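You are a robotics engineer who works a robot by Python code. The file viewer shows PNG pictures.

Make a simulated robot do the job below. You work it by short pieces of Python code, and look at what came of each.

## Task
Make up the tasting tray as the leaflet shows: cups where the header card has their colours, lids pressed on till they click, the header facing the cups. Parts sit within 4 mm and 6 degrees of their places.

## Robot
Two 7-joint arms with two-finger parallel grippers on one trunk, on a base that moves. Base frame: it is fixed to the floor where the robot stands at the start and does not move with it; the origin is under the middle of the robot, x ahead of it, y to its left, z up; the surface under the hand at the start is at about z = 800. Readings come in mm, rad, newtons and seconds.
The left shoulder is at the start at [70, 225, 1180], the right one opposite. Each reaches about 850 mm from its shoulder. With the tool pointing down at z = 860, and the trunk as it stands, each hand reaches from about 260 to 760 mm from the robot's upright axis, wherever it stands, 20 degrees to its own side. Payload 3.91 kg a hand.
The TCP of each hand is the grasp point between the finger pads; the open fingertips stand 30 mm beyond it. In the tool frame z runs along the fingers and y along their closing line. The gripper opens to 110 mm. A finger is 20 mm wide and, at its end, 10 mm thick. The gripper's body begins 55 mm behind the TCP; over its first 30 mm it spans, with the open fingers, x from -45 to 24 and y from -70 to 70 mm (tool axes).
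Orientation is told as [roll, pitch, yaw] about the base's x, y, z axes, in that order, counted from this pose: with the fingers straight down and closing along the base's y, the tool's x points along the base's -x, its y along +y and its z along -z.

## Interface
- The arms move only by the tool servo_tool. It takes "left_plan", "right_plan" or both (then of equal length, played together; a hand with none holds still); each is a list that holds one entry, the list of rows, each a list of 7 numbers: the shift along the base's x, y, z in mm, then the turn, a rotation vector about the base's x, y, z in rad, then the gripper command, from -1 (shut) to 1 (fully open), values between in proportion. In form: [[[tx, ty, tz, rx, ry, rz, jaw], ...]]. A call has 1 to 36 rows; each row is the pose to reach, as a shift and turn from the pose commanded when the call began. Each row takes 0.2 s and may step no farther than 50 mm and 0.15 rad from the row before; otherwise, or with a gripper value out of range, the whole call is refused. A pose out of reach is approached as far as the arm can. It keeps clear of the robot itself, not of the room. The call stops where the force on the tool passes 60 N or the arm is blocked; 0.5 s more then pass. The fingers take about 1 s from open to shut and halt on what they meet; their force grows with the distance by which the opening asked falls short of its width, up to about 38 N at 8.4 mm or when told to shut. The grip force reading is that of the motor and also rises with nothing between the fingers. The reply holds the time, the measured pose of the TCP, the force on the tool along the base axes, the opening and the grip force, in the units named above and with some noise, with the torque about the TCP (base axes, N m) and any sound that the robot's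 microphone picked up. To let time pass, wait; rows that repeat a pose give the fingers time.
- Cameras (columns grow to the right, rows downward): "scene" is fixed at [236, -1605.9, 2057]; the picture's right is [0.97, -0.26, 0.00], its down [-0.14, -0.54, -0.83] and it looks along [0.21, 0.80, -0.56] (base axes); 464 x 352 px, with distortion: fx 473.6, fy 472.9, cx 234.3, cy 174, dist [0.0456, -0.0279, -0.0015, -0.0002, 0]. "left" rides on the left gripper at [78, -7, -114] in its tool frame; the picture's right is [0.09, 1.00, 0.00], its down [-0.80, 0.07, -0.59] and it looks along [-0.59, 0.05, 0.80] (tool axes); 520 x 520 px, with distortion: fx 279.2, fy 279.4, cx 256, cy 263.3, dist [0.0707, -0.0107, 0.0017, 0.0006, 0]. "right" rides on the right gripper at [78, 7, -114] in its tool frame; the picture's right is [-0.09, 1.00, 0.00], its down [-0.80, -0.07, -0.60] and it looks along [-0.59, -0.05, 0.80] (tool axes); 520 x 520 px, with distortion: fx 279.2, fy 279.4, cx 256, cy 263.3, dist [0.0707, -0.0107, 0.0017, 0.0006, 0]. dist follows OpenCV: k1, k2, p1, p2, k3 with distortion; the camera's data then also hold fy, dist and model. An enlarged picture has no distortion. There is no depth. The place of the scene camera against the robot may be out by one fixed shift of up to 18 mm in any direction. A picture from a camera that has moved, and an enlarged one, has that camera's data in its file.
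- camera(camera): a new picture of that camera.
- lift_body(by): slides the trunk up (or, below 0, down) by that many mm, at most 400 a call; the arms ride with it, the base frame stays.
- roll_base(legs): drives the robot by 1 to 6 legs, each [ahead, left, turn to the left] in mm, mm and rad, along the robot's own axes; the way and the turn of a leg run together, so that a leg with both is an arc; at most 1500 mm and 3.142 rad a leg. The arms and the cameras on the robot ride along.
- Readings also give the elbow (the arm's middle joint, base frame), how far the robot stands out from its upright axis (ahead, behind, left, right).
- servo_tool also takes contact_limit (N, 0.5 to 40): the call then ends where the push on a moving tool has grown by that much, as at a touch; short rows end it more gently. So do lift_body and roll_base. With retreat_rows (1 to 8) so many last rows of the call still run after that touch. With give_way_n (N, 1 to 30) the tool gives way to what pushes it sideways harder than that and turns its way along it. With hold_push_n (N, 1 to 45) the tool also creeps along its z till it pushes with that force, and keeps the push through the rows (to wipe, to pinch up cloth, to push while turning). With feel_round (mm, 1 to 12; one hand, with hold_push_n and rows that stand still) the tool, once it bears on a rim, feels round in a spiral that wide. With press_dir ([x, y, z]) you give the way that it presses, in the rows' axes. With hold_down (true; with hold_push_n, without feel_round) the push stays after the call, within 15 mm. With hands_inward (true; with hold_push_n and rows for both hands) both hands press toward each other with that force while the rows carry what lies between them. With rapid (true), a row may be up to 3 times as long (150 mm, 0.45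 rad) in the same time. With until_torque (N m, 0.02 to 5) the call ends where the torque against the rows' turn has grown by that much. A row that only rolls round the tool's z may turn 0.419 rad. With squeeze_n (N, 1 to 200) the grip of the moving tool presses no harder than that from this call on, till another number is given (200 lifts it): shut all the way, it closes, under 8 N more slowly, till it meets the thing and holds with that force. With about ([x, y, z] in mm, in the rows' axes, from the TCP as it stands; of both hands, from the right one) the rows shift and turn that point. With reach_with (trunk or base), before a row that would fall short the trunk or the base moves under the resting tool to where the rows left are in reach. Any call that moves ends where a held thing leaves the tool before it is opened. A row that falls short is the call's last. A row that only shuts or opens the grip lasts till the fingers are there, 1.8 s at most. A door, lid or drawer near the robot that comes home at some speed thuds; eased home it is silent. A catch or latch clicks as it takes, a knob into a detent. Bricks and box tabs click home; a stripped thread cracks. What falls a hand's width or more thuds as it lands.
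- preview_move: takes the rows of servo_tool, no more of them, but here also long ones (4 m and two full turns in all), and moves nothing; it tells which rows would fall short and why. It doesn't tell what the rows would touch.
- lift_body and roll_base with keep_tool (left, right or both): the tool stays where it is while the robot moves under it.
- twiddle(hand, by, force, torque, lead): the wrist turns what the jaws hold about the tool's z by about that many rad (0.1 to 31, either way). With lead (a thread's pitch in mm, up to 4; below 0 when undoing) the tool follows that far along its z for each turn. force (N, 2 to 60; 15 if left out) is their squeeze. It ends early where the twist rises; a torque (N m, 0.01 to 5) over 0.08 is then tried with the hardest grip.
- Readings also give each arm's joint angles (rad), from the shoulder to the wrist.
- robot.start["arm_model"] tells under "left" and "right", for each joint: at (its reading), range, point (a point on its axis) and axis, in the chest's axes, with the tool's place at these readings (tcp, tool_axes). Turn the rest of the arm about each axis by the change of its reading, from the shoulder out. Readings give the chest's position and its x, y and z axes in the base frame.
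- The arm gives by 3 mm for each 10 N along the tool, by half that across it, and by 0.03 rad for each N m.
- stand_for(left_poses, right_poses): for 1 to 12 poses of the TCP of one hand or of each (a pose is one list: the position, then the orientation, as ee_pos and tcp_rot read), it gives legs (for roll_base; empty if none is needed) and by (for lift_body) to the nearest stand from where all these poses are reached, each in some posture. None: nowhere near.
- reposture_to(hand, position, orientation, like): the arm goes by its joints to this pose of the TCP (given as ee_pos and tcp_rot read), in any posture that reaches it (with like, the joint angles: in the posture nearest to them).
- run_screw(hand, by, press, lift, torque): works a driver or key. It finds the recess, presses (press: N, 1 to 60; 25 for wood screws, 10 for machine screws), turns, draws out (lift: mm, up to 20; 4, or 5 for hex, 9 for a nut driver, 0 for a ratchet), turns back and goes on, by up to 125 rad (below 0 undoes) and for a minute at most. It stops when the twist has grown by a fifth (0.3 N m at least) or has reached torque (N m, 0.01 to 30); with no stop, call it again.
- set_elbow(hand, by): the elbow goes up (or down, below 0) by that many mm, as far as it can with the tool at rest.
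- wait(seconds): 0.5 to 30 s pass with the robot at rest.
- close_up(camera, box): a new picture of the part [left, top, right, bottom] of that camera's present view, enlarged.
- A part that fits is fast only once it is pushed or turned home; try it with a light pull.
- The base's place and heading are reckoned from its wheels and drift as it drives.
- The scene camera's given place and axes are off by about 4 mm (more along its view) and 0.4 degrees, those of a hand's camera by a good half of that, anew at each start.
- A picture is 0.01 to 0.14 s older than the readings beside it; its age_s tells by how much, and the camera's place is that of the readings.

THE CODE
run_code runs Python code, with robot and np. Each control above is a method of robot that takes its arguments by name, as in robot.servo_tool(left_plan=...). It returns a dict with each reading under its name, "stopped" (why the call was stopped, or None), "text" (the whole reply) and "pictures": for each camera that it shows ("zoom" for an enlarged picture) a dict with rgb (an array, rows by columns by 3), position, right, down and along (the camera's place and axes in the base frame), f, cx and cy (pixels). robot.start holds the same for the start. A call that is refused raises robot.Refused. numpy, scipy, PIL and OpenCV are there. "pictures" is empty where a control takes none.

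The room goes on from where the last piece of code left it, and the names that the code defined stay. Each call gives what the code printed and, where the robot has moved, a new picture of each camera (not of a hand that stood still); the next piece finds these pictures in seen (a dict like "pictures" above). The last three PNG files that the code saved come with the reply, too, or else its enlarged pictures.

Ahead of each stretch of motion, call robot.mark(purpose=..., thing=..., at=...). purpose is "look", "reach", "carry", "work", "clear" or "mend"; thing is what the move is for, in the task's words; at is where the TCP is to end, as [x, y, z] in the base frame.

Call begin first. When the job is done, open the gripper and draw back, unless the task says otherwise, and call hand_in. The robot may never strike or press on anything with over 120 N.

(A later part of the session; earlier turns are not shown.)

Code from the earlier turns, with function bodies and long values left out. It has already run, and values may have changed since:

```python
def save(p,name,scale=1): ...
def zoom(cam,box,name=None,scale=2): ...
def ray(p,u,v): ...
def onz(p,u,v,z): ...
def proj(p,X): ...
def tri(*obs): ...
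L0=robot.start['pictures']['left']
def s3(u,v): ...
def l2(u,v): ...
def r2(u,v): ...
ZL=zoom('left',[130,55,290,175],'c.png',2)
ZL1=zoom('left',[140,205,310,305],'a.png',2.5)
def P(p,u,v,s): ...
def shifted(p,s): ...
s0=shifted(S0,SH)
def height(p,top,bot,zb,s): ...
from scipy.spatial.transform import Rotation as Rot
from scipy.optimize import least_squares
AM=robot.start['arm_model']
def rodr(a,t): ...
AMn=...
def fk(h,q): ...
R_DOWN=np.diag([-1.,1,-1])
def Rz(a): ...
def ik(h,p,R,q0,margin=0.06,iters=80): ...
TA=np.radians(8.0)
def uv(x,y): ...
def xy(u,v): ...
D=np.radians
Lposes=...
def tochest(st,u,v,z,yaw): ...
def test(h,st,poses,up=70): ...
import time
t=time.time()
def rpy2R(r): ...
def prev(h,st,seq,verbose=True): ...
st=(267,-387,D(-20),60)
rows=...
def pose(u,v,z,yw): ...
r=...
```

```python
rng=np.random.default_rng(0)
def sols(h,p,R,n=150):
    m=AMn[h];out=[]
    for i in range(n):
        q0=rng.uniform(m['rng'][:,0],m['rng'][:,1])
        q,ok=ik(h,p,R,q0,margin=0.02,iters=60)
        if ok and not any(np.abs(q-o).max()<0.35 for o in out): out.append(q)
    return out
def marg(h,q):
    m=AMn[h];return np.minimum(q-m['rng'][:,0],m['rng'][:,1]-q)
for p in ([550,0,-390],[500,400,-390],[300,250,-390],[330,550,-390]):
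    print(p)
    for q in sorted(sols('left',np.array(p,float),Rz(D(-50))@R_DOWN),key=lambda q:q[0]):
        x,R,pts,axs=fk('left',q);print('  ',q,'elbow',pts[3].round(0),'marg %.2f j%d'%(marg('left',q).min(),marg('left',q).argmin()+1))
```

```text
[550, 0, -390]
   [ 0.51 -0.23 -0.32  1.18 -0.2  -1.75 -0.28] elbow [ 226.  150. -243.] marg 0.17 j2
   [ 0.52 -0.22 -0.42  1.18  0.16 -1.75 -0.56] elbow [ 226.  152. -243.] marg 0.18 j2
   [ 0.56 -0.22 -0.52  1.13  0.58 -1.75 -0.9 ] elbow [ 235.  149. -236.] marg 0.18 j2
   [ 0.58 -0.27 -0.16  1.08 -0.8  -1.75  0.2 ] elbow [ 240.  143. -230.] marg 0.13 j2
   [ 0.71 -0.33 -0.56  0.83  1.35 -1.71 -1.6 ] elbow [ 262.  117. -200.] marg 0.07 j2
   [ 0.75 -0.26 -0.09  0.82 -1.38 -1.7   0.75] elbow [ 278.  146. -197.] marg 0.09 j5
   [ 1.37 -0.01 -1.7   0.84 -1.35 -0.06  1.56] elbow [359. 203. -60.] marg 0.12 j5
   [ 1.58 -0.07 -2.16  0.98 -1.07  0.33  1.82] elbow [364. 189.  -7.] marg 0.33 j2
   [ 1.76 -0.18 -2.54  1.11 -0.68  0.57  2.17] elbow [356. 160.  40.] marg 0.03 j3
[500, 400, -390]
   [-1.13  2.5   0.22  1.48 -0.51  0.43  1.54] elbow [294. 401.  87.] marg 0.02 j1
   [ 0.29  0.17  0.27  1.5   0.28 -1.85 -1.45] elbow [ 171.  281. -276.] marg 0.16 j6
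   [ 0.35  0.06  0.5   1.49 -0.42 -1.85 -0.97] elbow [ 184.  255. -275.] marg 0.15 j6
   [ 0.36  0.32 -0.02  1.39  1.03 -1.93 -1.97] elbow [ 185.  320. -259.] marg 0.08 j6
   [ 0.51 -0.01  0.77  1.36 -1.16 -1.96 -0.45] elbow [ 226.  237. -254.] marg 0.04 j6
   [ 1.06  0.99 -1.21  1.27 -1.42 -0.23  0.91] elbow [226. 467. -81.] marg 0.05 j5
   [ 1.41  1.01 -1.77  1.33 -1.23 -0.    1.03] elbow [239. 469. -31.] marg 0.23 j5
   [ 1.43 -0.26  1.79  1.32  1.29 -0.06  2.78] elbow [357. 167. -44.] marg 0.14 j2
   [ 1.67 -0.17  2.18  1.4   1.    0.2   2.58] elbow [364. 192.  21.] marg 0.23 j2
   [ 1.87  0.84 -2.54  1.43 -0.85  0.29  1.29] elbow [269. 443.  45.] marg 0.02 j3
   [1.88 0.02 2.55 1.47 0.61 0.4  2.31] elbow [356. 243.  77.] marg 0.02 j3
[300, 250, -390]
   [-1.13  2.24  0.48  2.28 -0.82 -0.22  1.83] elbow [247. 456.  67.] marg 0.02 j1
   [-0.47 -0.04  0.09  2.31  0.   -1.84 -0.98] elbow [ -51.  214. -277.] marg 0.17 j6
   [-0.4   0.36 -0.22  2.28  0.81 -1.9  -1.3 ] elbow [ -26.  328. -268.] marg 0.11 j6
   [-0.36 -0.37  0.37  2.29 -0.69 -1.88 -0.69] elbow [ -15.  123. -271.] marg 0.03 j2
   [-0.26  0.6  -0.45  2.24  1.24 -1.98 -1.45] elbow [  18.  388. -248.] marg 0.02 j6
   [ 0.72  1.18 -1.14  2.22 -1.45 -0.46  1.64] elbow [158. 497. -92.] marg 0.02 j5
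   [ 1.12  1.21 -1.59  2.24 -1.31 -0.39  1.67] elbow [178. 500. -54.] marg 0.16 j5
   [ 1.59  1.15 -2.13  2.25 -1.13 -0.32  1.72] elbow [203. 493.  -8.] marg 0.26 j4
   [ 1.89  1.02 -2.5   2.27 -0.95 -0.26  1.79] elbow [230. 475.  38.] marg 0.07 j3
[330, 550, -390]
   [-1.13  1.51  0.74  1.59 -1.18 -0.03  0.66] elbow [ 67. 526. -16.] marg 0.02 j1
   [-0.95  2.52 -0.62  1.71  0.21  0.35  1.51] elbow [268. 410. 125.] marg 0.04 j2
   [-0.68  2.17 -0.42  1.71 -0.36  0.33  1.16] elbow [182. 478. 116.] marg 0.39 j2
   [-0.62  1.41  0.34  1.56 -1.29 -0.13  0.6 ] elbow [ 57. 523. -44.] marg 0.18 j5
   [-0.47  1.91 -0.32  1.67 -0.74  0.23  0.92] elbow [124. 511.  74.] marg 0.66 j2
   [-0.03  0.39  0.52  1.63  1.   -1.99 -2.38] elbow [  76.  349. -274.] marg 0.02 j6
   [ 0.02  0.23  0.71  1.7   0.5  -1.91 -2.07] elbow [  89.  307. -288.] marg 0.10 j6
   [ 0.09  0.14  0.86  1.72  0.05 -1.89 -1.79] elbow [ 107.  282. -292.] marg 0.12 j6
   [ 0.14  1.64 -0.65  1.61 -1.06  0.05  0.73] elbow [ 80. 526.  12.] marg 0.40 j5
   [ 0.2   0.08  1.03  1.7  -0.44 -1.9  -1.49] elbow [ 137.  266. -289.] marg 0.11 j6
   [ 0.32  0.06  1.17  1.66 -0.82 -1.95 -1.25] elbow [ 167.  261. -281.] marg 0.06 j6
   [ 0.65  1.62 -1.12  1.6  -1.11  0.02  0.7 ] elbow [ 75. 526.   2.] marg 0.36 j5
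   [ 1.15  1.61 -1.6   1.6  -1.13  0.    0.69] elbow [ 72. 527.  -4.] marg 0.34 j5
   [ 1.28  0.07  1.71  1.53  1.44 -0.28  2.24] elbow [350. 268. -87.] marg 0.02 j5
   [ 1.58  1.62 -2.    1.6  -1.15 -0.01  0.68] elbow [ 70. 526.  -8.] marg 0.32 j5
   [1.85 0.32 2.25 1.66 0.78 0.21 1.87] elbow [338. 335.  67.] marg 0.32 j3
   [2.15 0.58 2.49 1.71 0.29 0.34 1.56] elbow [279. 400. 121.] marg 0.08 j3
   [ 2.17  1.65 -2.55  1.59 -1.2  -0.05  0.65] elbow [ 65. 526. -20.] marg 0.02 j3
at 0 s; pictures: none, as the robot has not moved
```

```python
def ptest(h,st,items):
    out=[]
    for name,seq in items:
        rows=prev(h,st,seq)
        r=robot.preview_move(**{h+'_plan':[rows]})
        t=r['text']
        if 'would fall short' in t and 'none' not in t[:40].lower(): out.append((name,t.split('short:')[1][:95]))
    return out
def pp(a,b,ya,yb,za=850,zb=850,up=90):
    return [(*a,za+up,ya),(*a,za,ya),(*a,za+up,ya),(*b,zb+up,yb),(*b,zb,yb),(*b,zb+up,yb)]
Litems=[('long',pp((683,151),(810,-464),-90,-90)),('sA',pp((682,-59),(790,-410),-90,-180)),('sB',pp((738,11),(790,-519),-90,-180)),('sC',pp((737,-131),(790,-464),-90,-180)),
('purple',pp((841,92),(836,-384),-45,-45,860,865)),('white',pp((849,-86),(836,-438),-45,-45,860,865)),('orange',pp((505,191),(836,-492),-45,-45,860,865)),('black',pp((557,-169),(836,-547),-45,-45,860,865)),
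('red',pp((428,86),(781,-384),-45,-45,860,865)),('yellow',pp((598,7),(781,-438),-45,-45,860,865)),('green',pp((610,160),(781,-547),-45,-45,860,865))]
r=robot.preview_move(left_plan=[[[10,0,0,0,0,0,1]]]);print(r['text'])
for st in [(272,-409,D(-10),60),(290,-420,D(-10),100),(290,-420,D(-10),150),(320,-440,D(0),100)]:
    print(st)
    for o in ptest('left',st,Litems): print('   ',o)
```

```text
every row is in reach
(272, -409, np.float64(-0.17453292519943295), 60)
    ('long', ' row 1, 2, 3, 4 (row 1: joint 3, 5 at its end (1 is at the shoulder); short by 297.0 mm and 0.6')
    ('sA', ' row 1, 3 (row 1: joint 3, 5 at its end (1 is at the shoulder); short by 31.0 mm and 0.105 rad;')
    ('orange', ' row 1, 2, 3, 4 (row 1: joint 3, 5 at its end (1 is at the shoulder); short by 415.0 mm and 0.3')
    ('black', ' row 1, 2, 3, 4 (row 1: joint 4, 5 at its end (1 is at the shoulder); short by 97.0 mm and 0.14')
    ('red', ' row 1, 2, 3, 4 (row 1: joint 3, 4, 5 at its end (1 is at the shoulder); short by 352.0 mm and ')
    ('yellow', ' row 1, 2, 3, 4 (row 1: joint 3, 5 at its end (1 is at the shoulder); short by 196.0 mm and 0.2')
    ('green', ' row 1, 2, 3, 4 (row 1: joint 3, 5 at its end (1 is at the shoulder); short by 343.0 mm and 0.3')
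(290, -420, np.float64(-0.17453292519943295), 100)
    ('long', ' row 1, 2, 3, 4 (row 1: joint 3, 5 at its end (1 is at the shoulder); short by 311.0 mm and 0.6')
    ('orange', ' row 1, 2, 3, 4 (row 1: joint 3, 5 at its end (1 is at the shoulder); short by 438.0 mm and 0.3')
    ('black', ' row 1, 2, 3, 4 (row 1: joint 4, 5 at its end (1 is at the shoulder); short by 118.0 mm and 0.1')
    ('red', ' row 1, 2, 3, 4 (row 1: joint 4, 5 at its end (1 is at the shoulder); short by 387.0 mm and 0.3')
    ('yellow', ' row 1, 2, 3, 4 (row 1: joint 3, 5 at its end (1 is at the shoulder); short by 215.0 mm and 0.2')
    ('green', ' row 1, 2, 3, 4 (row 1: joint 3, 5 at its end (1 is at the shoulder); short by 363.0 mm and 0.3')
(290, -420, np.float64(-0.17453292519943295), 150)
    ('long', ' row 1, 2, 3, 4 (row 1: joint 3, 5 at its end (1 is at the shoulder); short by 298.0 mm and 0.6')
    ('orange', ' row 1, 2, 3, 4 (row 1: joint 3, 5 at its end (1 is at the shoulder); short by 444.0 mm and 0.3')
    ('red', ' row 1, 2, 3, 4 (row 1: joint 4, 5 at its end (1 is at the shoulder); short by 399.0 mm and 0.3')
    ('yellow', ' row 1, 2, 3, 4 (row 1: joint 3, 5 at its end (1 is at the shoulder); short by 204.0 mm and 0.2')
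    ('green', ' row 1, 2, 3, 4 (row 1: joint 3, 5 at its end (1 is at the shoulder); short by 363.0 mm and 0.3')
(320, -440, np.float64(0.0), 100)
    ('orange', ' row 1, 2, 3, 4 (row 1: joint 3, 5 at its end (1 is at the shoulder); short by 384.0 mm and 0.4')
    ('black', ' row 1, 3 (row 1: joint 4, 5 at its end (1 is at the shoulder); short by 79.0 mm and 0.157 rad;')
    ('red', ' row 1, 2, 3, 4 (row 1: joint 3, 5 at its end (1 is at the shoulder); short by 341.0 mm and 0.4')
    ('yellow', ' row 1, 2, 3, 4 (row 1: joint 3, 5 at its end (1 is at the shoulder); short by 145.0 mm and 0.2')
    ('green', ' row 1, 2, 3, 4 (row 1: joint 3, 5 at its end (1 is at the shoulder); short by 285.0 mm and 0.3')
at 0 s; pictures: scene
```

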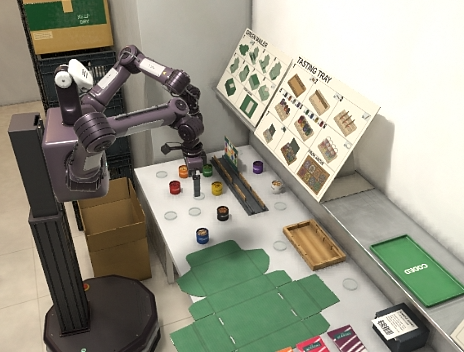

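```python
def ptest(h,st,items,first=(810,-400,930,-45)):
    out=[]
    for name,seq in items:
        rows=prev(h,st,[first]+seq)
        t=robot.preview_move(**{h+'_plan':[rows]})['text']
        if 'would fall short' in t: out.append((name,t.split('short:')[1][:110].replace('(1 is at the shoulder)','')))
    return out
for st in [(272,-409,D(-10),60),(290,-420,D(-10),100),(290,-420,D(-10),150),(320,-440,D(0),100),(320,-440,D(0),150)]:
    print(st)
    for o in ptest('left',st,Litems): print('   ',o)
```

```text
(272, -409, np.float64(-0.17453292519943295), 60)
    ('long', ' row 5 (row 5: joint 5 at its end ; short by 457.0 mm and 0.0 rad; another posture of th')
    ('sA', ' row 2, 5, 6, 7 (row 2: joint 5 at its end ; short by 12.0 mm and 0.017 rad; another pos')
    ('orange', ' row 2, 3, 4, 5 (row 2: joint 3, 5 at its end ; short by 333.0 mm and 0.0 rad; another p')
    ('black', ' row 2, 3, 4, 5 (row 2: joint 4 at its end ; short by 48.0 mm and 0.0 rad; another postu')
    ('red', ' row 2, 3, 4, 5 (row 2: joint 5 at its end ; short by 296.0 mm and 0.0 rad; another post')
    ('yellow', ' row 2, 3, 4, 5 (row 2: joint 5 at its end ; short by 132.0 mm and 0.0 rad; another post')
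    ('green', ' row 2, 3, 4, 5 (row 2: joint 5 at its end ; short by 240.0 mm and 0.0 rad; another post')
(290, -420, np.float64(-0.17453292519943295), 100)
    ('black', ' row 2, 4, 5 (row 2: joint 4 at its end ; short by 41.0 mm and 0.0 rad; another posture ')
(290, -420, np.float64(-0.17453292519943295), 150)
(320, -440, np.float64(0.0), 100)
    ('black', ' row 2, 4, 6 (row 2: joint 4 at its end ; short by 29.0 mm and 0.0 rad; another posture ')
(320, -440, np.float64(0.0), 150)
    ('black', " row 6, 7 (row 6: the arm would meet the robot's body; short by 53.0 mm and 0.0 rad; another posture of the ar")
at 0 s; pictures: scene
```

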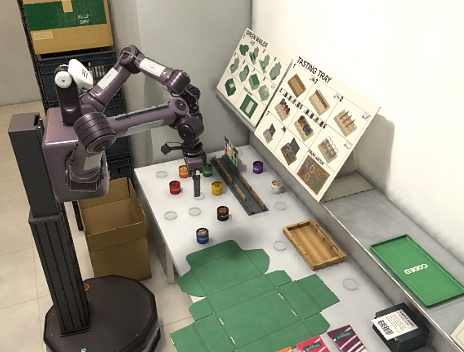

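```python
Litems2=Litems+[('c4far',pp((557,-169),(855,-565),-45,-45,860,860,60)),('purplefar',pp((860,110),(836,-384),-45,-45,855,865,70)),('longfar',pp((690,175),(810,-464),-90,-90,845,845,80)),
('header',[(740,179,930,-90),(740,179,1000,-90),(720,-100,1010,-90),(875,-466,1010,-90),(875,-466,930,-90)]),
('lid8',pp((821,289),(836,-384),-45,-45,825,865,130)),('lid1',pp((407,239),(781,-384),-45,-45,825,865,90)),('lidB',pp((511,9),(781,-384),-45,-45,825,865,90)),('lidA',pp((456,-92),(781,-384),-45,-45,825,865,90)),('lid2',pp((354,-78),(781,-384),-45,-45,825,865,90))]
for st in [(290,-420,D(-10),130),(300,-410,D(-12),140),(310,-400,D(-15),150),(290,-380,D(-20),150),(320,-380,D(-15),150),(310,-350,D(-20),150)]:
    print(st)
    for o in ptest('left',st,Litems2): print('   ',o)
```

```text
(290, -420, np.float64(-0.17453292519943295), 130)
    ('black', ' row 4 (row 4: joint 4 at its end ; short by 7.0 mm and 0.0 rad; another posture of the ')
    ('c4far', " row 6, 7 (row 6: the arm would meet the robot's body; short by 39.0 mm and 0.0 rad; another posture of the ar")
    ('lid8', ' row 2, 3, 4, 5 (row 2: joint 3 at its end ; short by 50.0 mm and 0.0 rad; another postu')
    ('lid2', ' row 2, 3, 4, 5 (row 2: joint 4 at its end ; short by 222.0 mm and 0.0 rad; another post')
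(300, -410, np.float64(-0.20943951023931956), 140)
    ('black', ' row 2, 4 (row 2: joint 4 at its end ; short by 17.0 mm and 0.0 rad; another posture of ')
    ('c4far', " row 6 (row 6: the arm would meet the robot's body; short by 10.0 mm and 0.0 rad; another posture of the arm r")
    ('lid8', ' row 2, 3, 4, 5 (row 2: joint 3, 4 at its end ; short by 23.0 mm and 0.0 rad; another po')
    ('lidA', ' row 5 (row 5: joint 3, 4 at its end ; short by 365.0 mm and 0.0 rad; another posture of')
    ('lid2', ' row 2, 3, 4, 5 (row 2: joint 4 at its end ; short by 225.0 mm and 0.0 rad; another post')
(310, -400, np.float64(-0.2617993877991494), 150)
    ('black', ' row 2, 4, 5 (row 2: joint 4 at its end ; short by 33.0 mm and 0.0 rad; another posture ')
    ('lid8', ' row 3, 4 (row 3: joint 3 at its end ; short by 91.0 mm and 0.0 rad; another posture of ')
    ('lidA', ' row 2, 5, 6, 7 (row 2: joint 3, 4 at its end ; short by 89.0 mm and 0.0 rad; another po')
    ('lid2', ' row 2, 3, 4, 5 (row 2: joint 4 at its end ; short by 231.0 mm and 0.0 rad; another post')
(290, -380, np.float64(-0.3490658503988659), 150)
    ('black', ' row 2, 4 (row 2: joint 4 at its end ; short by 26.0 mm and 0.0 rad; another posture of ')
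    ('lid8', ' row 3, 4 (row 3: the arm is stretched; short by 80.0 mm and 0.0 rad; another posture of the arm reaches the l')
    ('lidA', ' row 2, 5, 6, 7 (row 2: joint 3, 4 at its end ; short by 90.0 mm and 0.0 rad; another po')
    ('lid2', ' row 2, 3, 4, 5 (row 2: joint 4 at its end ; short by 227.0 mm and 0.0 rad; another post')
(320, -380, np.float64(-0.2617993877991494), 150)
    ('black', ' row 2, 4 (row 2: joint 4 at its end ; short by 43.0 mm and 0.0 rad; another posture of ')
    ('c4far', " row 6 (row 6: the arm would meet the robot's body; short by 9.0 mm and 0.0 rad; another posture of the arm re")
    ('lid8', ' row 3 (row 3: the arm is stretched; short by 33.0 mm and 0.0 rad; another posture of the arm reaches the last')
    ('lidA', ' row 2, 3, 4, 5 (row 2: joint 4 at its end ; short by 126.0 mm and 0.0 rad; another post')
    ('lid2', ' row 2, 3, 4, 5 (row 2: joint 4 at its end ; short by 233.0 mm and 0.0 rad; another post')
(310, -350, np.float64(-0.3490658503988659), 150)
    ('black', ' row 2, 4 (row 2: joint 4 at its end ; short by 46.0 mm and 0.0 rad; another posture of ')
    ('red', ' row 5 (row 5: joint 2, 4 at its end ; short by 460.0 mm and 0.0 rad; another posture of')
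    ('c4far', " row 6 (row 6: the arm would meet the robot's body; short by 27.0 mm and 0.0 rad; another posture of the arm r")
    ('lidA', ' row 2, 3, 4, 5 (row 2: joint 4 at its end ; short by 130.0 mm and 0.0 rad; another post')
    ('lid2', ' row 2, 3, 4, 5 (row 2: joint 4 at its end ; short by 231.0 mm and 0.0 rad; another post')
at 0 s; pictures: scene
```

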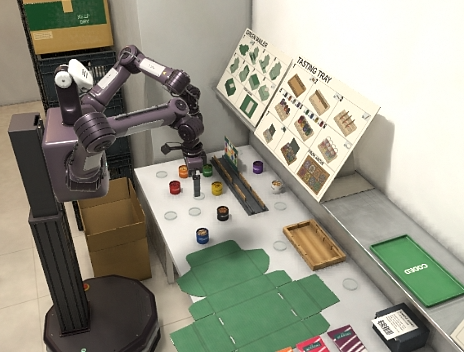

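```python
Ritems=[('blue',pp((432,-268),(781,-492),45,45,860,865)),('lid2',pp((354,-78),(781,-492),45,45,825,865)),('lidA',pp((456,-92),(781,-547),45,45,825,865)),
('lid5',pp((811,-198),(836,-438),45,45,825,865)),('lid6',pp((696,-425),(836,-492),45,45,825,865)),('lid7',pp((831,-694),(836,-547),45,45,825,865)),('lidB',pp((511,9),(781,-438),45,45,825,865))]
for st in [(200,-450,D(30),100),(230,-380,D(25),100),(230,-380,D(25),150),(240,-330,D(20),150),(220,-330,D(30),150),(260,-300,D(20),150)]:
    print(st)
    for o in ptest('right',st,Ritems,first=(750,-450,930,45)): print('   ',o)
```

```text
(200, -450, np.float64(0.5235987755982988), 100)
    ('blue', ' row 2, 3, 4, 5, 6 (row 2: joint 1, 2 at its end ; short by 241.0 mm and 0.0 rad; anothe')
    ('lid2', ' row 2, 3, 4, 5, 6 (row 2: joint 1, 2 at its end ; short by 466.0 mm and 0.0 rad; anothe')
    ('lidA', ' row 2, 3, 4, 5 (row 2: joint 1, 2 at its end ; short by 395.0 mm and 0.0 rad; another p')
    ('lid5', ' row 2, 3, 4, 5, 6, 7 (row 2: joint 1, 2 at its end ; short by 222.0 mm and 0.0 rad; ano')
    ('lid6', ' row 3, 4, 6 (row 3: joint 1, 2 at its end ; short by 72.0 mm and 0.0 rad; another postu')
    ('lid7', ' row 3, 6 (row 3: joint 1 at its end ; short by 16.0 mm and 0.0 rad; another posture of ')
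    ('lidB', ' row 2, 3, 4, 5, 6 (row 2: joint 1, 2 at its end ; short by 463.0 mm and 0.0 rad; anothe')
(230, -380, np.float64(0.4363323129985824), 100)
    ('blue', ' row 2, 3, 4, 5 (row 2: joint 1, 2 at its end ; short by 200.0 mm and 0.0 rad; another p')
    ('lid2', ' row 2, 3, 4, 5 (row 2: joint 1, 2 at its end ; short by 420.0 mm and 0.0 rad; another p')
    ('lidA', ' row 2, 3, 4, 5 (row 2: joint 1, 2 at its end ; short by 355.0 mm and 0.0 rad; another p')
    ('lid5', ' row 2, 3, 4, 5, 6 (row 2: joint 1, 2 at its end ; short by 192.0 mm and 0.0 rad; anothe')
    ('lid6', ' row 3, 6 (row 3: joint 1, 2 at its end ; short by 46.0 mm and 0.0 rad; another posture ')
    ('lid7', ' row 3 (row 3: joint 1 at its end ; short by 12.0 mm and 0.0 rad; another posture of the')
    ('lidB', ' row 2, 3, 4, 5, 6 (row 2: joint 1, 2 at its end ; short by 424.0 mm and 0.0 rad; anothe')
(230, -380, np.float64(0.4363323129985824), 150)
    ('blue', ' row 2, 3, 4, 5, 6 (row 2: joint 1, 2 at its end ; short by 275.0 mm and 0.0 rad; anothe')
    ('lid2', ' row 2, 3, 4, 5, 6 (row 2: joint 1, 2 at its end ; short by 494.0 mm and 0.0 rad; anothe')
    ('lidA', ' row 2, 3, 4, 5, 6 (row 2: joint 1, 2 at its end ; short by 425.0 mm and 0.0 rad; anothe')
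    ('lid5', ' row 2, 3, 4, 5, 6, 7 (row 2: joint 1, 2 at its end ; short by 239.0 mm and 0.0 rad; ano')
    ('lid6', ' row 2, 3, 4, 6, 7 (row 2: joint 1, 2 at its end ; short by 11.0 mm and 0.0 rad; another')
    ('lid7', ' row 3, 4, 6 (row 3: joint 1 at its end ; short by 61.0 mm and 0.0 rad; another posture ')
    ('lidB', ' row 2, 3, 4, 5, 6, 7 (row 2: joint 1, 2 at its end ; short by 488.0 mm and 0.0 rad; ano')
(240, -330, np.float64(0.3490658503988659), 150)
    ('blue', ' row 2, 3, 4, 5, 6 (row 2: joint 1, 2 at its end ; short by 251.0 mm and 0.0 rad; anothe')
    ('lid2', ' row 2, 3, 4, 5, 6 (row 2: joint 1, 2 at its end ; short by 480.0 mm and 0.0 rad; anothe')
    ('lidA', ' row 2, 3, 4, 5, 6 (row 2: joint 1, 2 at its end ; short by 411.0 mm and 0.0 rad; anothe')
    ('lid5', ' row 2, 3, 4, 5, 6, 7 (row 2: joint 1, 2 at its end ; short by 235.0 mm and 0.0 rad; ano')
    ('lid6', ' row 3, 4, 6, 7 (row 3: joint 1, 2 at its end ; short by 90.0 mm and 0.0 rad; another po')
    ('lid7', ' row 3, 4, 6 (row 3: joint 1 at its end ; short by 74.0 mm and 0.0 rad; another posture ')
    ('lidB', ' row 2, 3, 4, 5, 6, 7 (row 2: joint 1, 2 at its end ; short by 477.0 mm and 0.0 rad; ano')
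(220, -330, np.float64(0.5235987755982988), 150)
    ('blue', ' row 2, 3, 4, 5, 6 (row 2: joint 1, 2 at its end ; short by 154.0 mm and 0.0 rad; anothe')
    ('lid2', ' row 2, 3, 4, 5, 6 (row 2: joint 1, 2 at its end ; short by 378.0 mm and 0.0 rad; anothe')
    ('lidA', ' row 2, 3, 4, 5 (row 2: joint 1, 2 at its end ; short by 310.0 mm and 0.0 rad; another p')
    ('lid5', ' row 2, 3, 4, 5, 6 (row 2: joint 1, 2 at its end ; short by 157.0 mm and 0.0 rad; anothe')
    ('lid6', ' row 3, 4, 6 (row 3: joint 1, 2 at its end ; short by 51.0 mm and 0.0 rad; another postu')
    ('lid7', ' row 3, 6 (row 3: joint 1 at its end ; short by 45.0 mm and 0.0 rad; another posture of ')
    ('lidB', ' row 2, 3, 4, 5, 6 (row 2: joint 1, 2 at its end ; short by 378.0 mm and 0.0 rad; anothe')
(260, -300, np.float64(0.3490658503988659), 150)
    ('blue', ' row 2, 3, 4, 5, 6 (row 2: joint 1, 2 at its end ; short by 208.0 mm and 0.0 rad; anothe')
    ('lid2', ' row 2, 3, 4, 5, 6 (row 2: joint 1, 2 at its end ; short by 432.0 mm and 0.0 rad; anothe')
    ('lidA', ' row 2, 3, 4, 5, 6 (row 2: joint 1, 2 at its end ; short by 365.0 mm and 0.0 rad; anothe')
    ('lid5', ' row 2, 3, 4, 5, 6, 7 (row 2: joint 1, 2 at its end ; short by 199.0 mm and 0.0 rad; ano')
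    ('lid6', ' row 3, 4, 6 (row 3: joint 1, 2 at its end ; short by 71.0 mm and 0.0 rad; another postu')
    ('lid7', ' row 3, 4, 6 (row 3: joint 1 at its end ; short by 62.0 mm and 0.0 rad; another posture ')
    ('lidB', ' row 2, 3, 4, 5, 6 (row 2: joint 1, 2 at its end ; short by 434.0 mm and 0.0 rad; anothe')
at 0 s; pictures: scene
```

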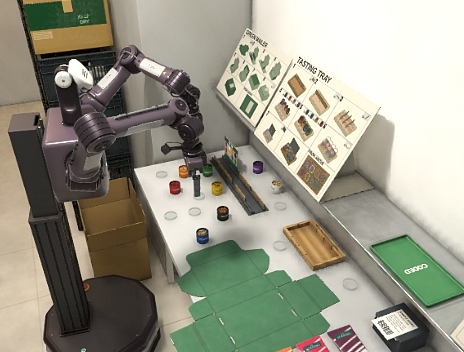

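```python
items=[('black',[(620,-200,930,-45),(545,-172,925,-45),(545,-172,860,-45),(545,-172,925,-45),(700,-300,925,-45),(848,-557,920,-45),(848,-557,860,-45)]),
('purple',pp((853,102),(836,-384),-45,-45,855,865,70)),('long',pp((690,165),(820,-474),-90,-90,845,845,80)),('sB',pp((745,11),(800,-530),-90,-180,845,845,70)),
('red',[(650,-100,930,-45),(420,86,930,-45),(420,86,855,-45),(420,86,930,-45),(650,-100,930,-45),(781,-384,930,-45)])]
t=time.time()
for sh in (-10,-15,-20):
  for su0,sv0 in ((385,-220),(400,-220),(385,-245),(400,-245)):
    ax=np.array([su0,sv0,0])-Rz(D(sh))@np.array([70,225,0])
    for dz in (130,160):
        st=(ax[0],ax[1],D(sh),dz);print(sh,su0,sv0,dz,ax[:2].round(),[(n,s[:12],s.split('short by')[1][:6]) if 'short by' in s else (n,s) for n,s in ptest('left',st,items)])
print(time.time()-t)
```

```text
-10 385 -220 130 [ 277. -429.] [('black', ' row 8 (row ', ' 9.0 m')]
-10 385 -220 160 [ 277. -429.] [('black', ' row 8 (row ', ' 30.0 ')]
-10 400 -220 130 [ 292. -429.] []
-10 400 -220 160 [ 292. -429.] [('black', ' row 8 (row ', ' 10.0 ')]
-10 385 -245 130 [ 277. -454.] []
-10 385 -245 160 [ 277. -454.] []
-10 400 -245 130 [ 292. -454.] []
-10 400 -245 160 [ 292. -454.] []
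-15 385 -220 130 [ 259. -419.] []
-15 385 -220 160 [ 259. -419.] [('black', ' row 8 (row ', ' 10.0 ')]
-15 400 -220 130 [ 274. -419.] []
-15 400 -220 160 [ 274. -419.] []
-15 385 -245 130 [ 259. -444.] []
-15 385 -245 160 [ 259. -444.] []
-15 400 -245 130 [ 274. -444.] []
-15 400 -245 160 [ 274. -444.] []
-20 385 -220 130 [ 242. -407.] []
-20 385 -220 160 [ 242. -407.] [('black', ' row 8 (row ', ' 11.0 ')]
-20 400 -220 130 [ 257. -407.] []
-20 400 -220 160 [ 257. -407.] []
-20 385 -245 130 [ 242. -432.] []
-20 385 -245 160 [ 242. -432.] []
-20 400 -245 130 [ 257. -432.] []
-20 400 -245 160 [ 257. -432.] []
35.9090940952301
at 0 s; pictures: scene
```

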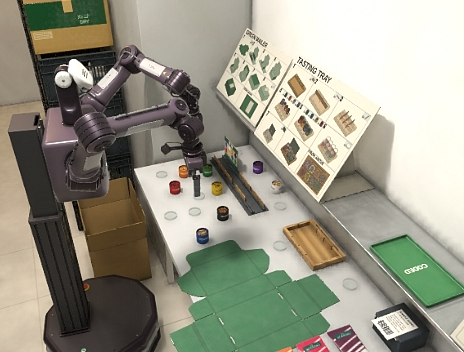

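```python
for n,(u,v) in dict(tip1=(526,843),t1b=(545,873),t2=(565,905),t2b=(580,960),t3=(511,1003),t3b=(530,1055),edge0=(404,508),edge1=(540,830)).items(): print(n,uv(*onz(*P(s0,u,v,3),796)[:2]))
for n,(u,v) in dict(cl=(193,1000),cr=(262,990),cfar=(268,935)).items(): print(n,[onz(*P(s0,u,v,3),z) for z in (200,240,280)])
for n,(u,v) in dict(tl=(88,668),tr=(180,655),tfar=(185,625)).items(): print(n,[onz(*P(s0,u,v,3),z) for z in (840,880,920)])
```

```text
tip1 [ 267.79 -432.72]
t1b [ 274.44 -486.41]
t2 [ 280.94 -540.86]
t2b [ 272.01 -620.24]
t3 [ 187.05 -644.56]
t3b [ 187.02 -712.97]
edge0 [299.88 343.78]
edge1 [ 289.42 -419.13]
cl [array([-175.88,  -10.94,  200.  ]), array([-167.31,  -45.12,  240.  ]), array([-158.73,  -79.3 ,  280.  ])]
cr [array([-72.86, -19.87, 200.  ]), array([-66.5 , -53.86, 240.  ]), array([-60.13, -87.85, 280.  ])]
cfar [array([-62.93,  88.88, 200.  ]), array([-56.78,  52.56, 240.  ]), array([-50.63,  16.23, 280.  ])]
tl [array([-188.83,   28.17,  840.  ]), array([-175.33,  -25.22,  880.  ]), array([-161.82,  -78.62,  920.  ])]
tr [array([-73.19,  25.24, 840.  ]), array([-63.48, -28.06, 880.  ]), array([-53.77, -81.36, 920.  ])]
tfar [array([-69.03,  91.8 , 840.  ]), array([-59.45,  36.32, 880.  ]), array([-49.88, -19.17, 920.  ])]
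at 0 s; pictures: none, as the robot has not moved
```

```python
ZC=zoom('left',[366,86,440,160],'a.png',2)
ZC2=zoom('left',[0,30,86,116],'b.png',2)
ZC3=zoom('right',[455,115,520,235],'c.png',2)
print(ZC['f'],ZC2['f'],ZC3['f'])
```

```text
2023.2 1774.3 1263.6
at 0 s; pictures: a.png, b.png, c.png
```

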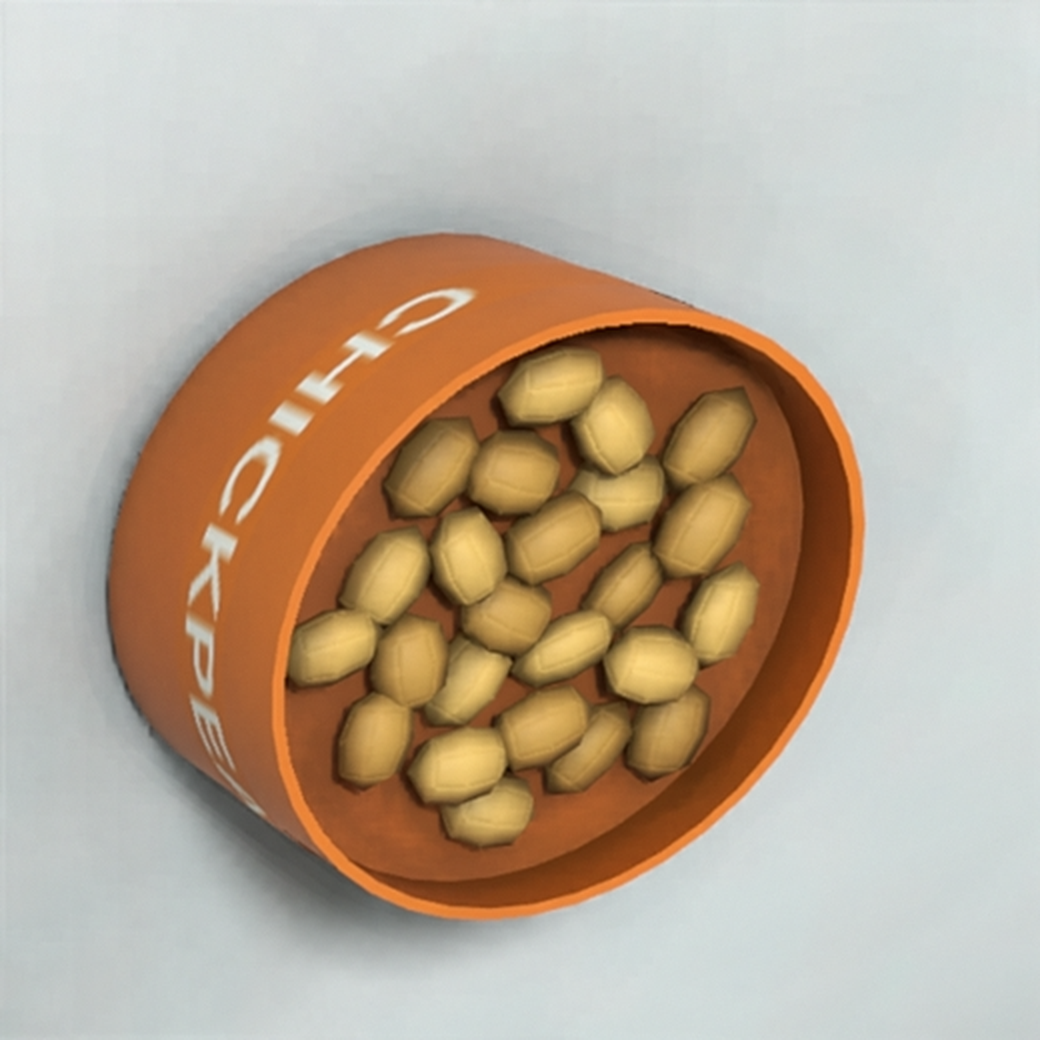

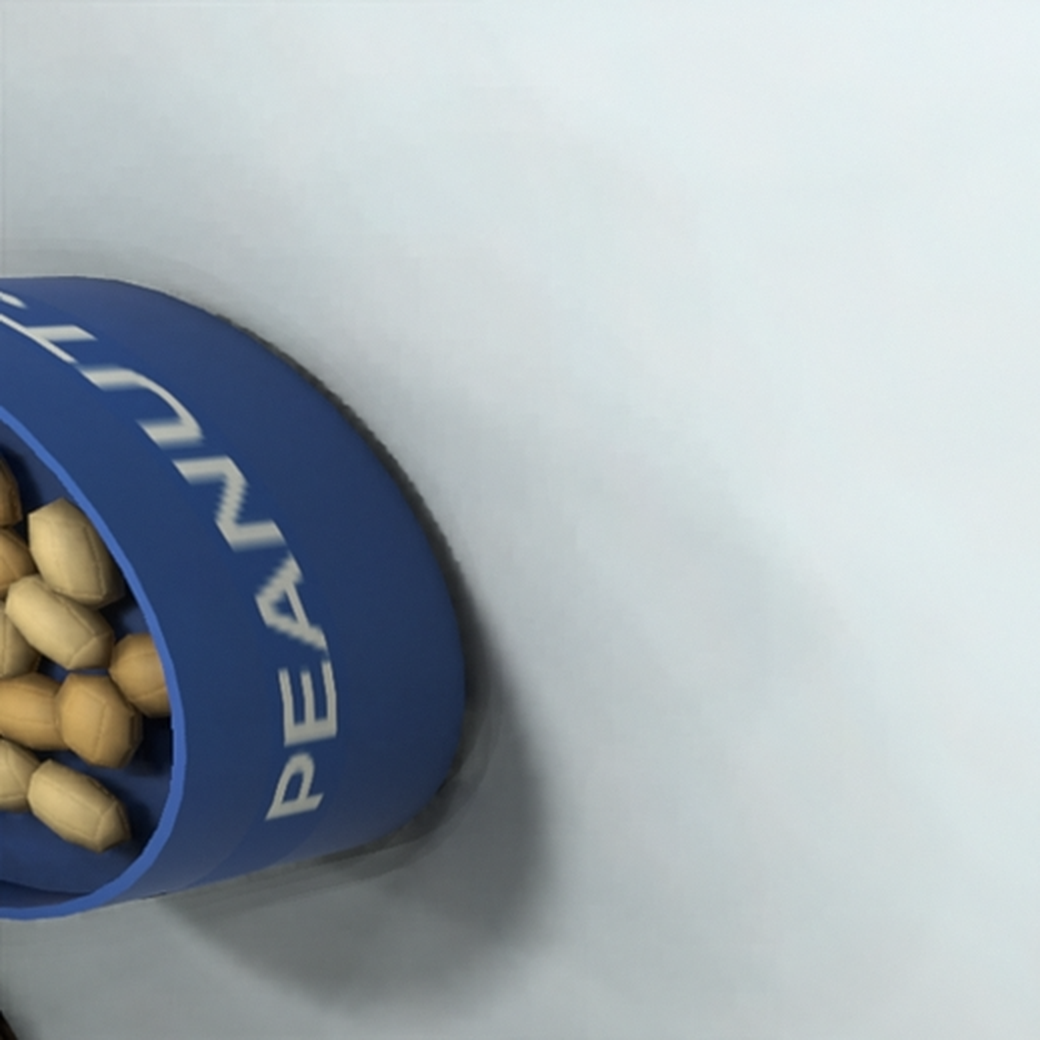

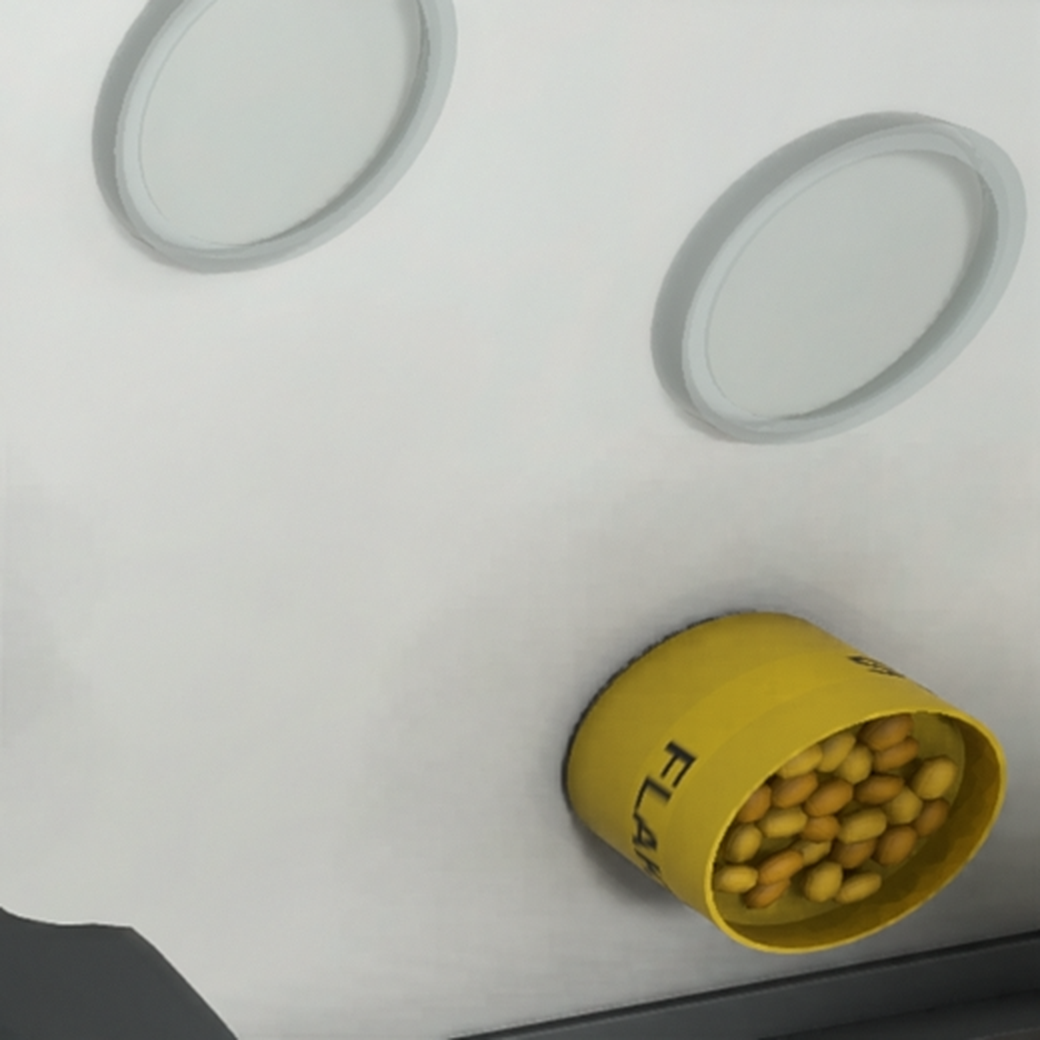

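```python
def fitcirc(obs,z=None,r=None,z0=837):
    # obs: list of (p,u,v)
    def res(x):
        zz=x[3] if z is None else z; rr=x[2] if r is None else r
        return np.array([np.linalg.norm(onz(p,u,v,zz)[:2]-x[:2])-rr for p,u,v in obs]+[1e-6*(x[3]-z0),1e-6*(x[2]-24)])
    c=np.mean([onz(p,u,v,z0 if z is None else z) for p,u,v in obs],0)
    s=least_squares(res,[c[0],c[1],24,z0]);return s.x,np.abs(s.fun).max()
o1=[P(ZL1,u,v,2.5) for u,v in ((748,315),(1002,315),(875,431),(875,200),(790,402),(962,400))]
o2=[P(ZC3,u,v,2) for u,v in ((705,895),(1006,770),(795,953),(925,707),(900,917),(800,752))]
print('yellow rim',fitcirc(o1+o2),fitcirc(o1,z=837),fitcirc(o2,z=837))
o=[P(ZC,u,v,2) for u,v in ((272,690),(864,520),(480,920),(670,308),(700,840),(420,402),(810,370))]
print('orange rim',fitcirc(o,z=837))
o=[P(ZC,u,v,2) for u,v in ((108,600),(440,233),(240,325),(135,470))]
print('orange bottom',fitcirc(o,z=795))
o=[P(ZL1,u,v,2.5) for u,v in ((875,112),(800,141),(950,138),(768,185),(985,180))]
print('yellow bottom',[fitcirc(o,z=z)[0] for z in (790,795,800)])
o=[P(ZL,u,v,2) for u,v in ((672,680),(922,680),(800,815),(710,778),(885,778))]
print('lidB top',fitcirc(o,z=802))
o=[P(ZL,u,v,2) for u,v in ((800,539),(712,578),(888,578),(755,548),(850,551))]
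print('lidB bottom',fitcirc(o,z=794))
o=[P(ZC3,u,v,2) for u,v in ((652,335),(740,175),(895,111),(680,245),(680,405),(820,128))]
print('lidB bottom R',fitcirc(o,z=794))
o=[P(ZC3,u,v,2) for u,v in ((1026,210),(775,444),(930,380),(1000,295),(990,140))]
print('lidB top R',fitcirc(o,z=802))
```

```text
yellow rim (array([591.98,  88.37,  24.55, 841.23]), np.float64(1.3748937072769927)) (array([595.31,  88.41,  24.76, 837.  ]), np.float64(0.11509041319152047)) (array([593.3 ,  92.23,  24.56, 837.  ]), np.float64(0.5719821736119144))
orange rim (array([471.27, 265.95,  25.1 , 837.  ]), np.float64(0.24991493713340418))
orange bottom (array([471.52, 265.85,  25.53, 837.  ]), np.float64(0.05785399554330439))
yellow bottom [array([596.22,  88.96,  24.75, 837.  ]), array([594.05,  88.78,  24.46, 837.  ]), array([591.87,  88.59,  24.18, 837.  ])]
lidB top (array([507.72,  78.53,  26.9 , 837.  ]), np.float64(0.08221650655490009))
lidB bottom (array([507.1 ,  79.14,  27.11, 837.  ]), np.float64(0.07947329460985486))
lidB bottom R (array([504.27,  78.95,  26.6 , 837.  ]), np.float64(0.23957742760106981))
lidB top R (array([504.72,  79.71,  26.97, 837.  ]), np.float64(0.18865999008192347))
at 0 s; pictures: none, as the robot has not moved
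```

```python
CAM={'left':np.array([78,-7,-114.]),'right':np.array([78,7,-114.])}
def toolpose(r,h): return np.array(r[h+'_ee_pos']),rpy2R(r[h+'_tcp_rot'])
def intool(p,tp):
    t,R=tp;q=dict(p);q['position']=R.T@(np.array(p['position'])-t)
    for k in('right','down','along'): q[k]=R.T@np.array(p[k])
    return q
L0t=intool(L0,toolpose(robot.start,'left'));print({k:L0t[k] for k in('position','right','down','along')})
def onplane(p,u,v,n,d):
    o,r=ray(p,u,v);n=np.array(n,float);return o+r*(d-o@n)/(r@n)
for n,(u,v) in dict(barL=(120,592),barR=(925,645),bar2L=(20,735),bar2R=(1022,775),bodyL=(0,765),bodyR=(1040,830)).items():
    print(n,onplane(*P(L0t,u,v,2),[0,0,1],-55),onplane(*P(L0t,u,v,2),[1,0,0],24))
for n,(u,v,s) in dict(tipL1=(315,408,-1),tipL2=(323,470,-1),tipR1=(716,446,1),tipR2=(699,503,1),stepL=(213,459,-1)).items():
    print(n,onplane(*P(L0t,u,v,2),[0,0,1],30),onplane(*P(L0t,u,v,2),[0,1,0],55*s),onplane(*P(L0t,u,v,2),[1,0,0],10))
z=zoom('scene',[155,105,233,200],'a.png',3)
z=zoom('left',[90,190,190,310],'b.png',2)
```

```text
{'position': array([  76.62,   -5.18, -114.04]), 'right': array([0.09, 1.  , 0.  ]), 'down': array([-0.8 ,  0.07, -0.59]), 'along': array([-0.59,  0.05,  0.8 ])}
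barL [ 17.36 -54.85 -55.  ] [ 24.   -49.29 -61.61]
barR [ 16.83  61.66 -55.  ] [ 24.    53.64 -62.08]
bar2L [-17.37 -80.68 -55.  ] [ 24.   -47.45 -80.99]
bar2R [-13.83  94.42 -55.  ] [ 24.    52.76 -79.69]
bodyL [-26.6  -87.35 -55.  ] [ 24.   -47.07 -83.94]
bodyR [-31.58 108.6  -55.  ] [ 24.    50.15 -85.33]
tipL1 [  6.46 -53.59  30.  ] [  4.41 -55.    34.21] [ 10.   -51.14  22.73]
tipL2 [-13.27 -53.74  30.  ] [-15.59 -55.    33.72] [ 10.   -41.17  -7.29]
tipR1 [ 4.51 59.62 30.  ] [ 9.65 55.   19.73] [10.   54.68 19.03]
tipR2 [-15.18  60.45  30.  ] [-7.56 55.   18.05] [10.   42.45 -9.51]
stepL [-12.4  -84.47  30.  ] [ 20.69 -55.   -23.54] [ 10.   -64.52  -6.24]
at 0 s; pictures: a.png, b.png
```

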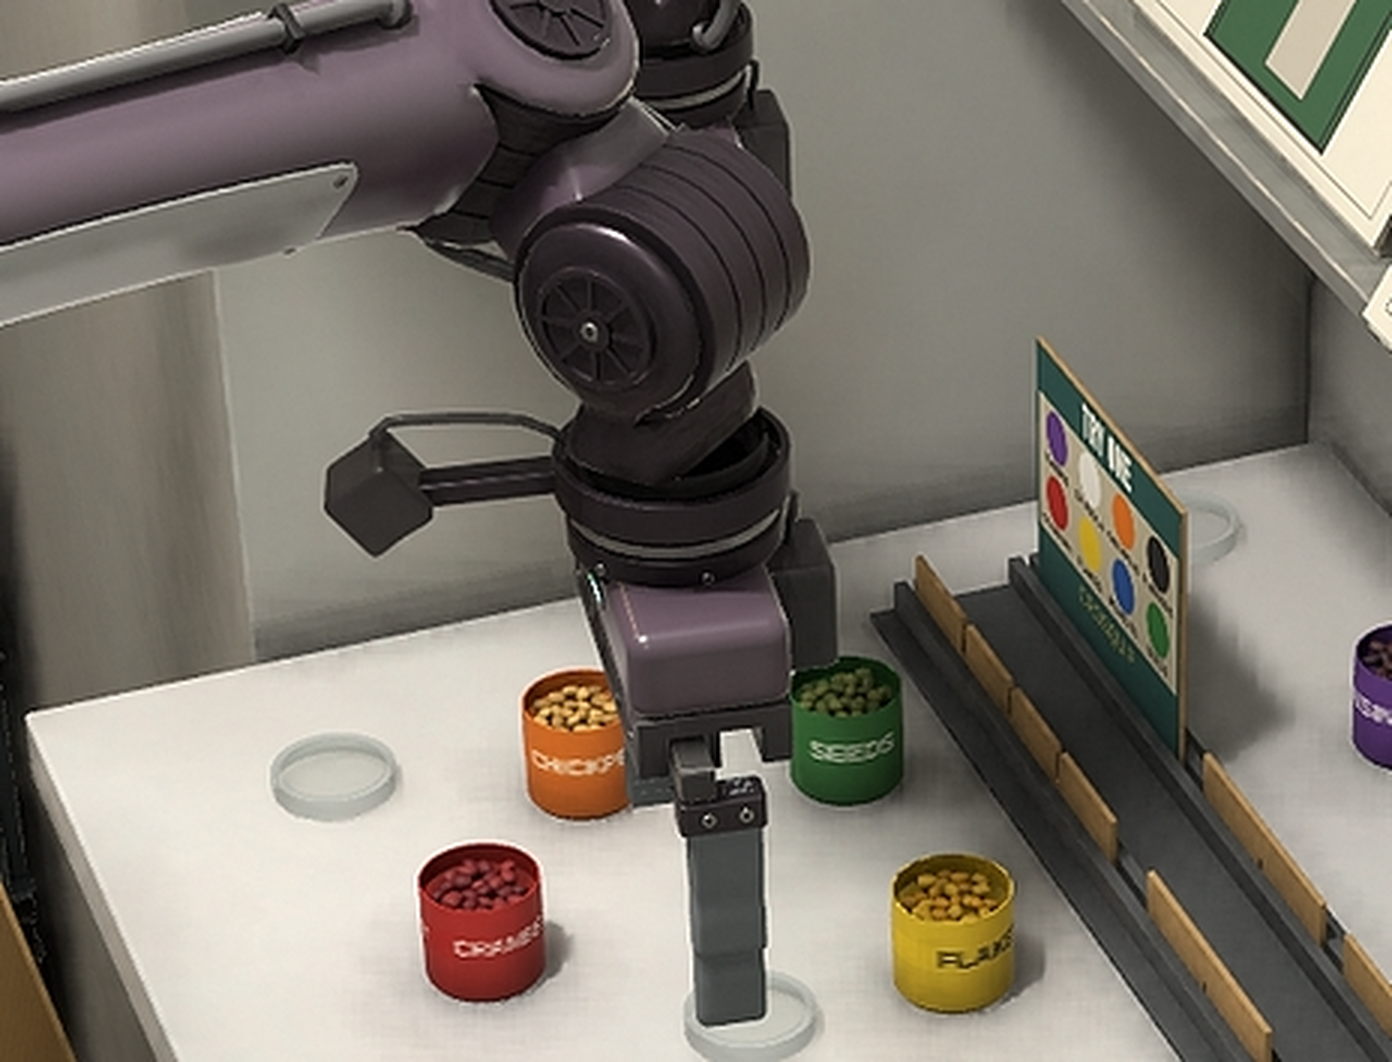

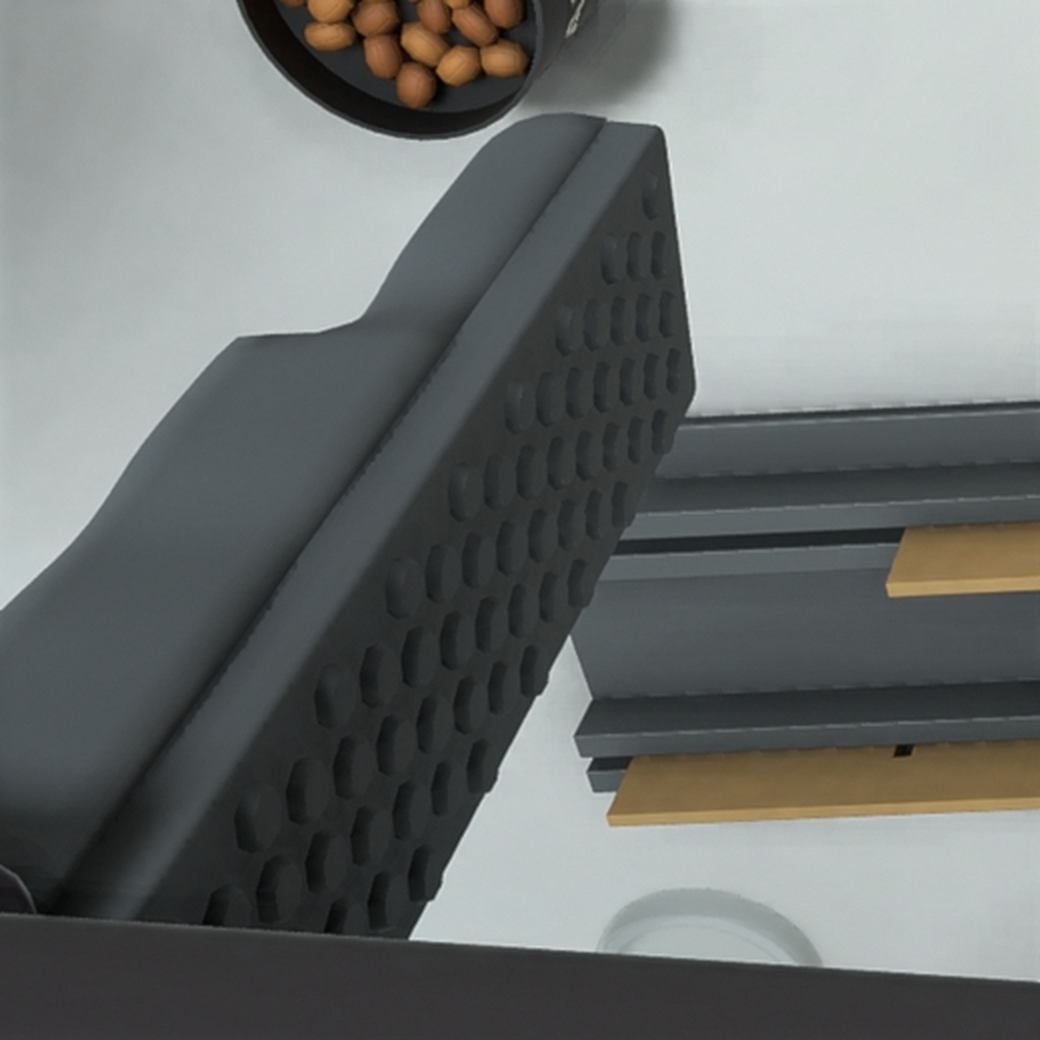

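```python
print(robot.stand_for(left_poses=[pose(1250,-400,950,-45)])['text'])
print(robot.stand_for(left_poses=[pose(1000,-430,900,-45)],right_poses=[pose(1000,-450,900,45)])['text'])
print(robot.stand_for(left_poses=[pose(900,-430,900,-45)],right_poses=[pose(900,-450,900,45)])['text'])
st=(266,-437,D(-15),140)
print(ptest('left',st,[('long',pp((683,68),(815,-550),-90,-90,845,845,80))]))
```

```text
legs: None
by: None
legs: None
by: None
legs: None
by: None
[]
at 0 s; pictures: scene
```

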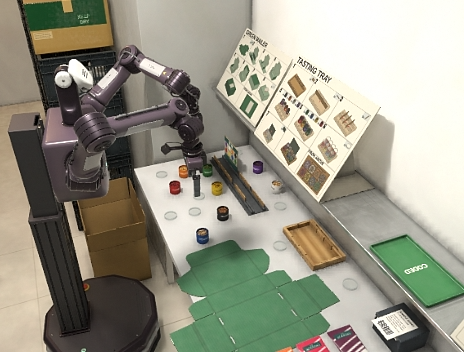

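```python
for lp in ([pose(950,-230,900,-45)],[pose(900,-400,900,-45)],[pose(950,-400,900,-45)],[pose(850,-600,870,-45),pose(850,100,870,-45)],[pose(880,-650,870,-45),pose(700,0,870,-45)]):
    r=robot.stand_for(left_poses=lp);print(r['text'].replace('\n',' '), uv(*r['legs'][0][:2]) if r['legs'] else '')
```

```text
legs: [[300.0, -225.0, 0.0], [0.0, 0.0, -0.524]] by: 0.0 [ 265.77 -264.56]
legs: [[300.0, -225.0, 0.0], [0.0, 0.0, -0.524]] by: 0.0 [ 265.77 -264.56]
legs: [[300.0, -375.0, 0.0], [0.0, 0.0, -0.524]] by: 0.0 [ 244.89 -413.1 ]
legs: [[300.0, -300.0, 0.0], [0.0, 0.0, -0.524]] by: -100.0 [ 255.33 -338.83]
legs: [[225.0, -375.0, 0.0], [0.0, 0.0, -1.047]] by: -100.0 [ 170.62 -402.66]
at 0 s; pictures: scene
```

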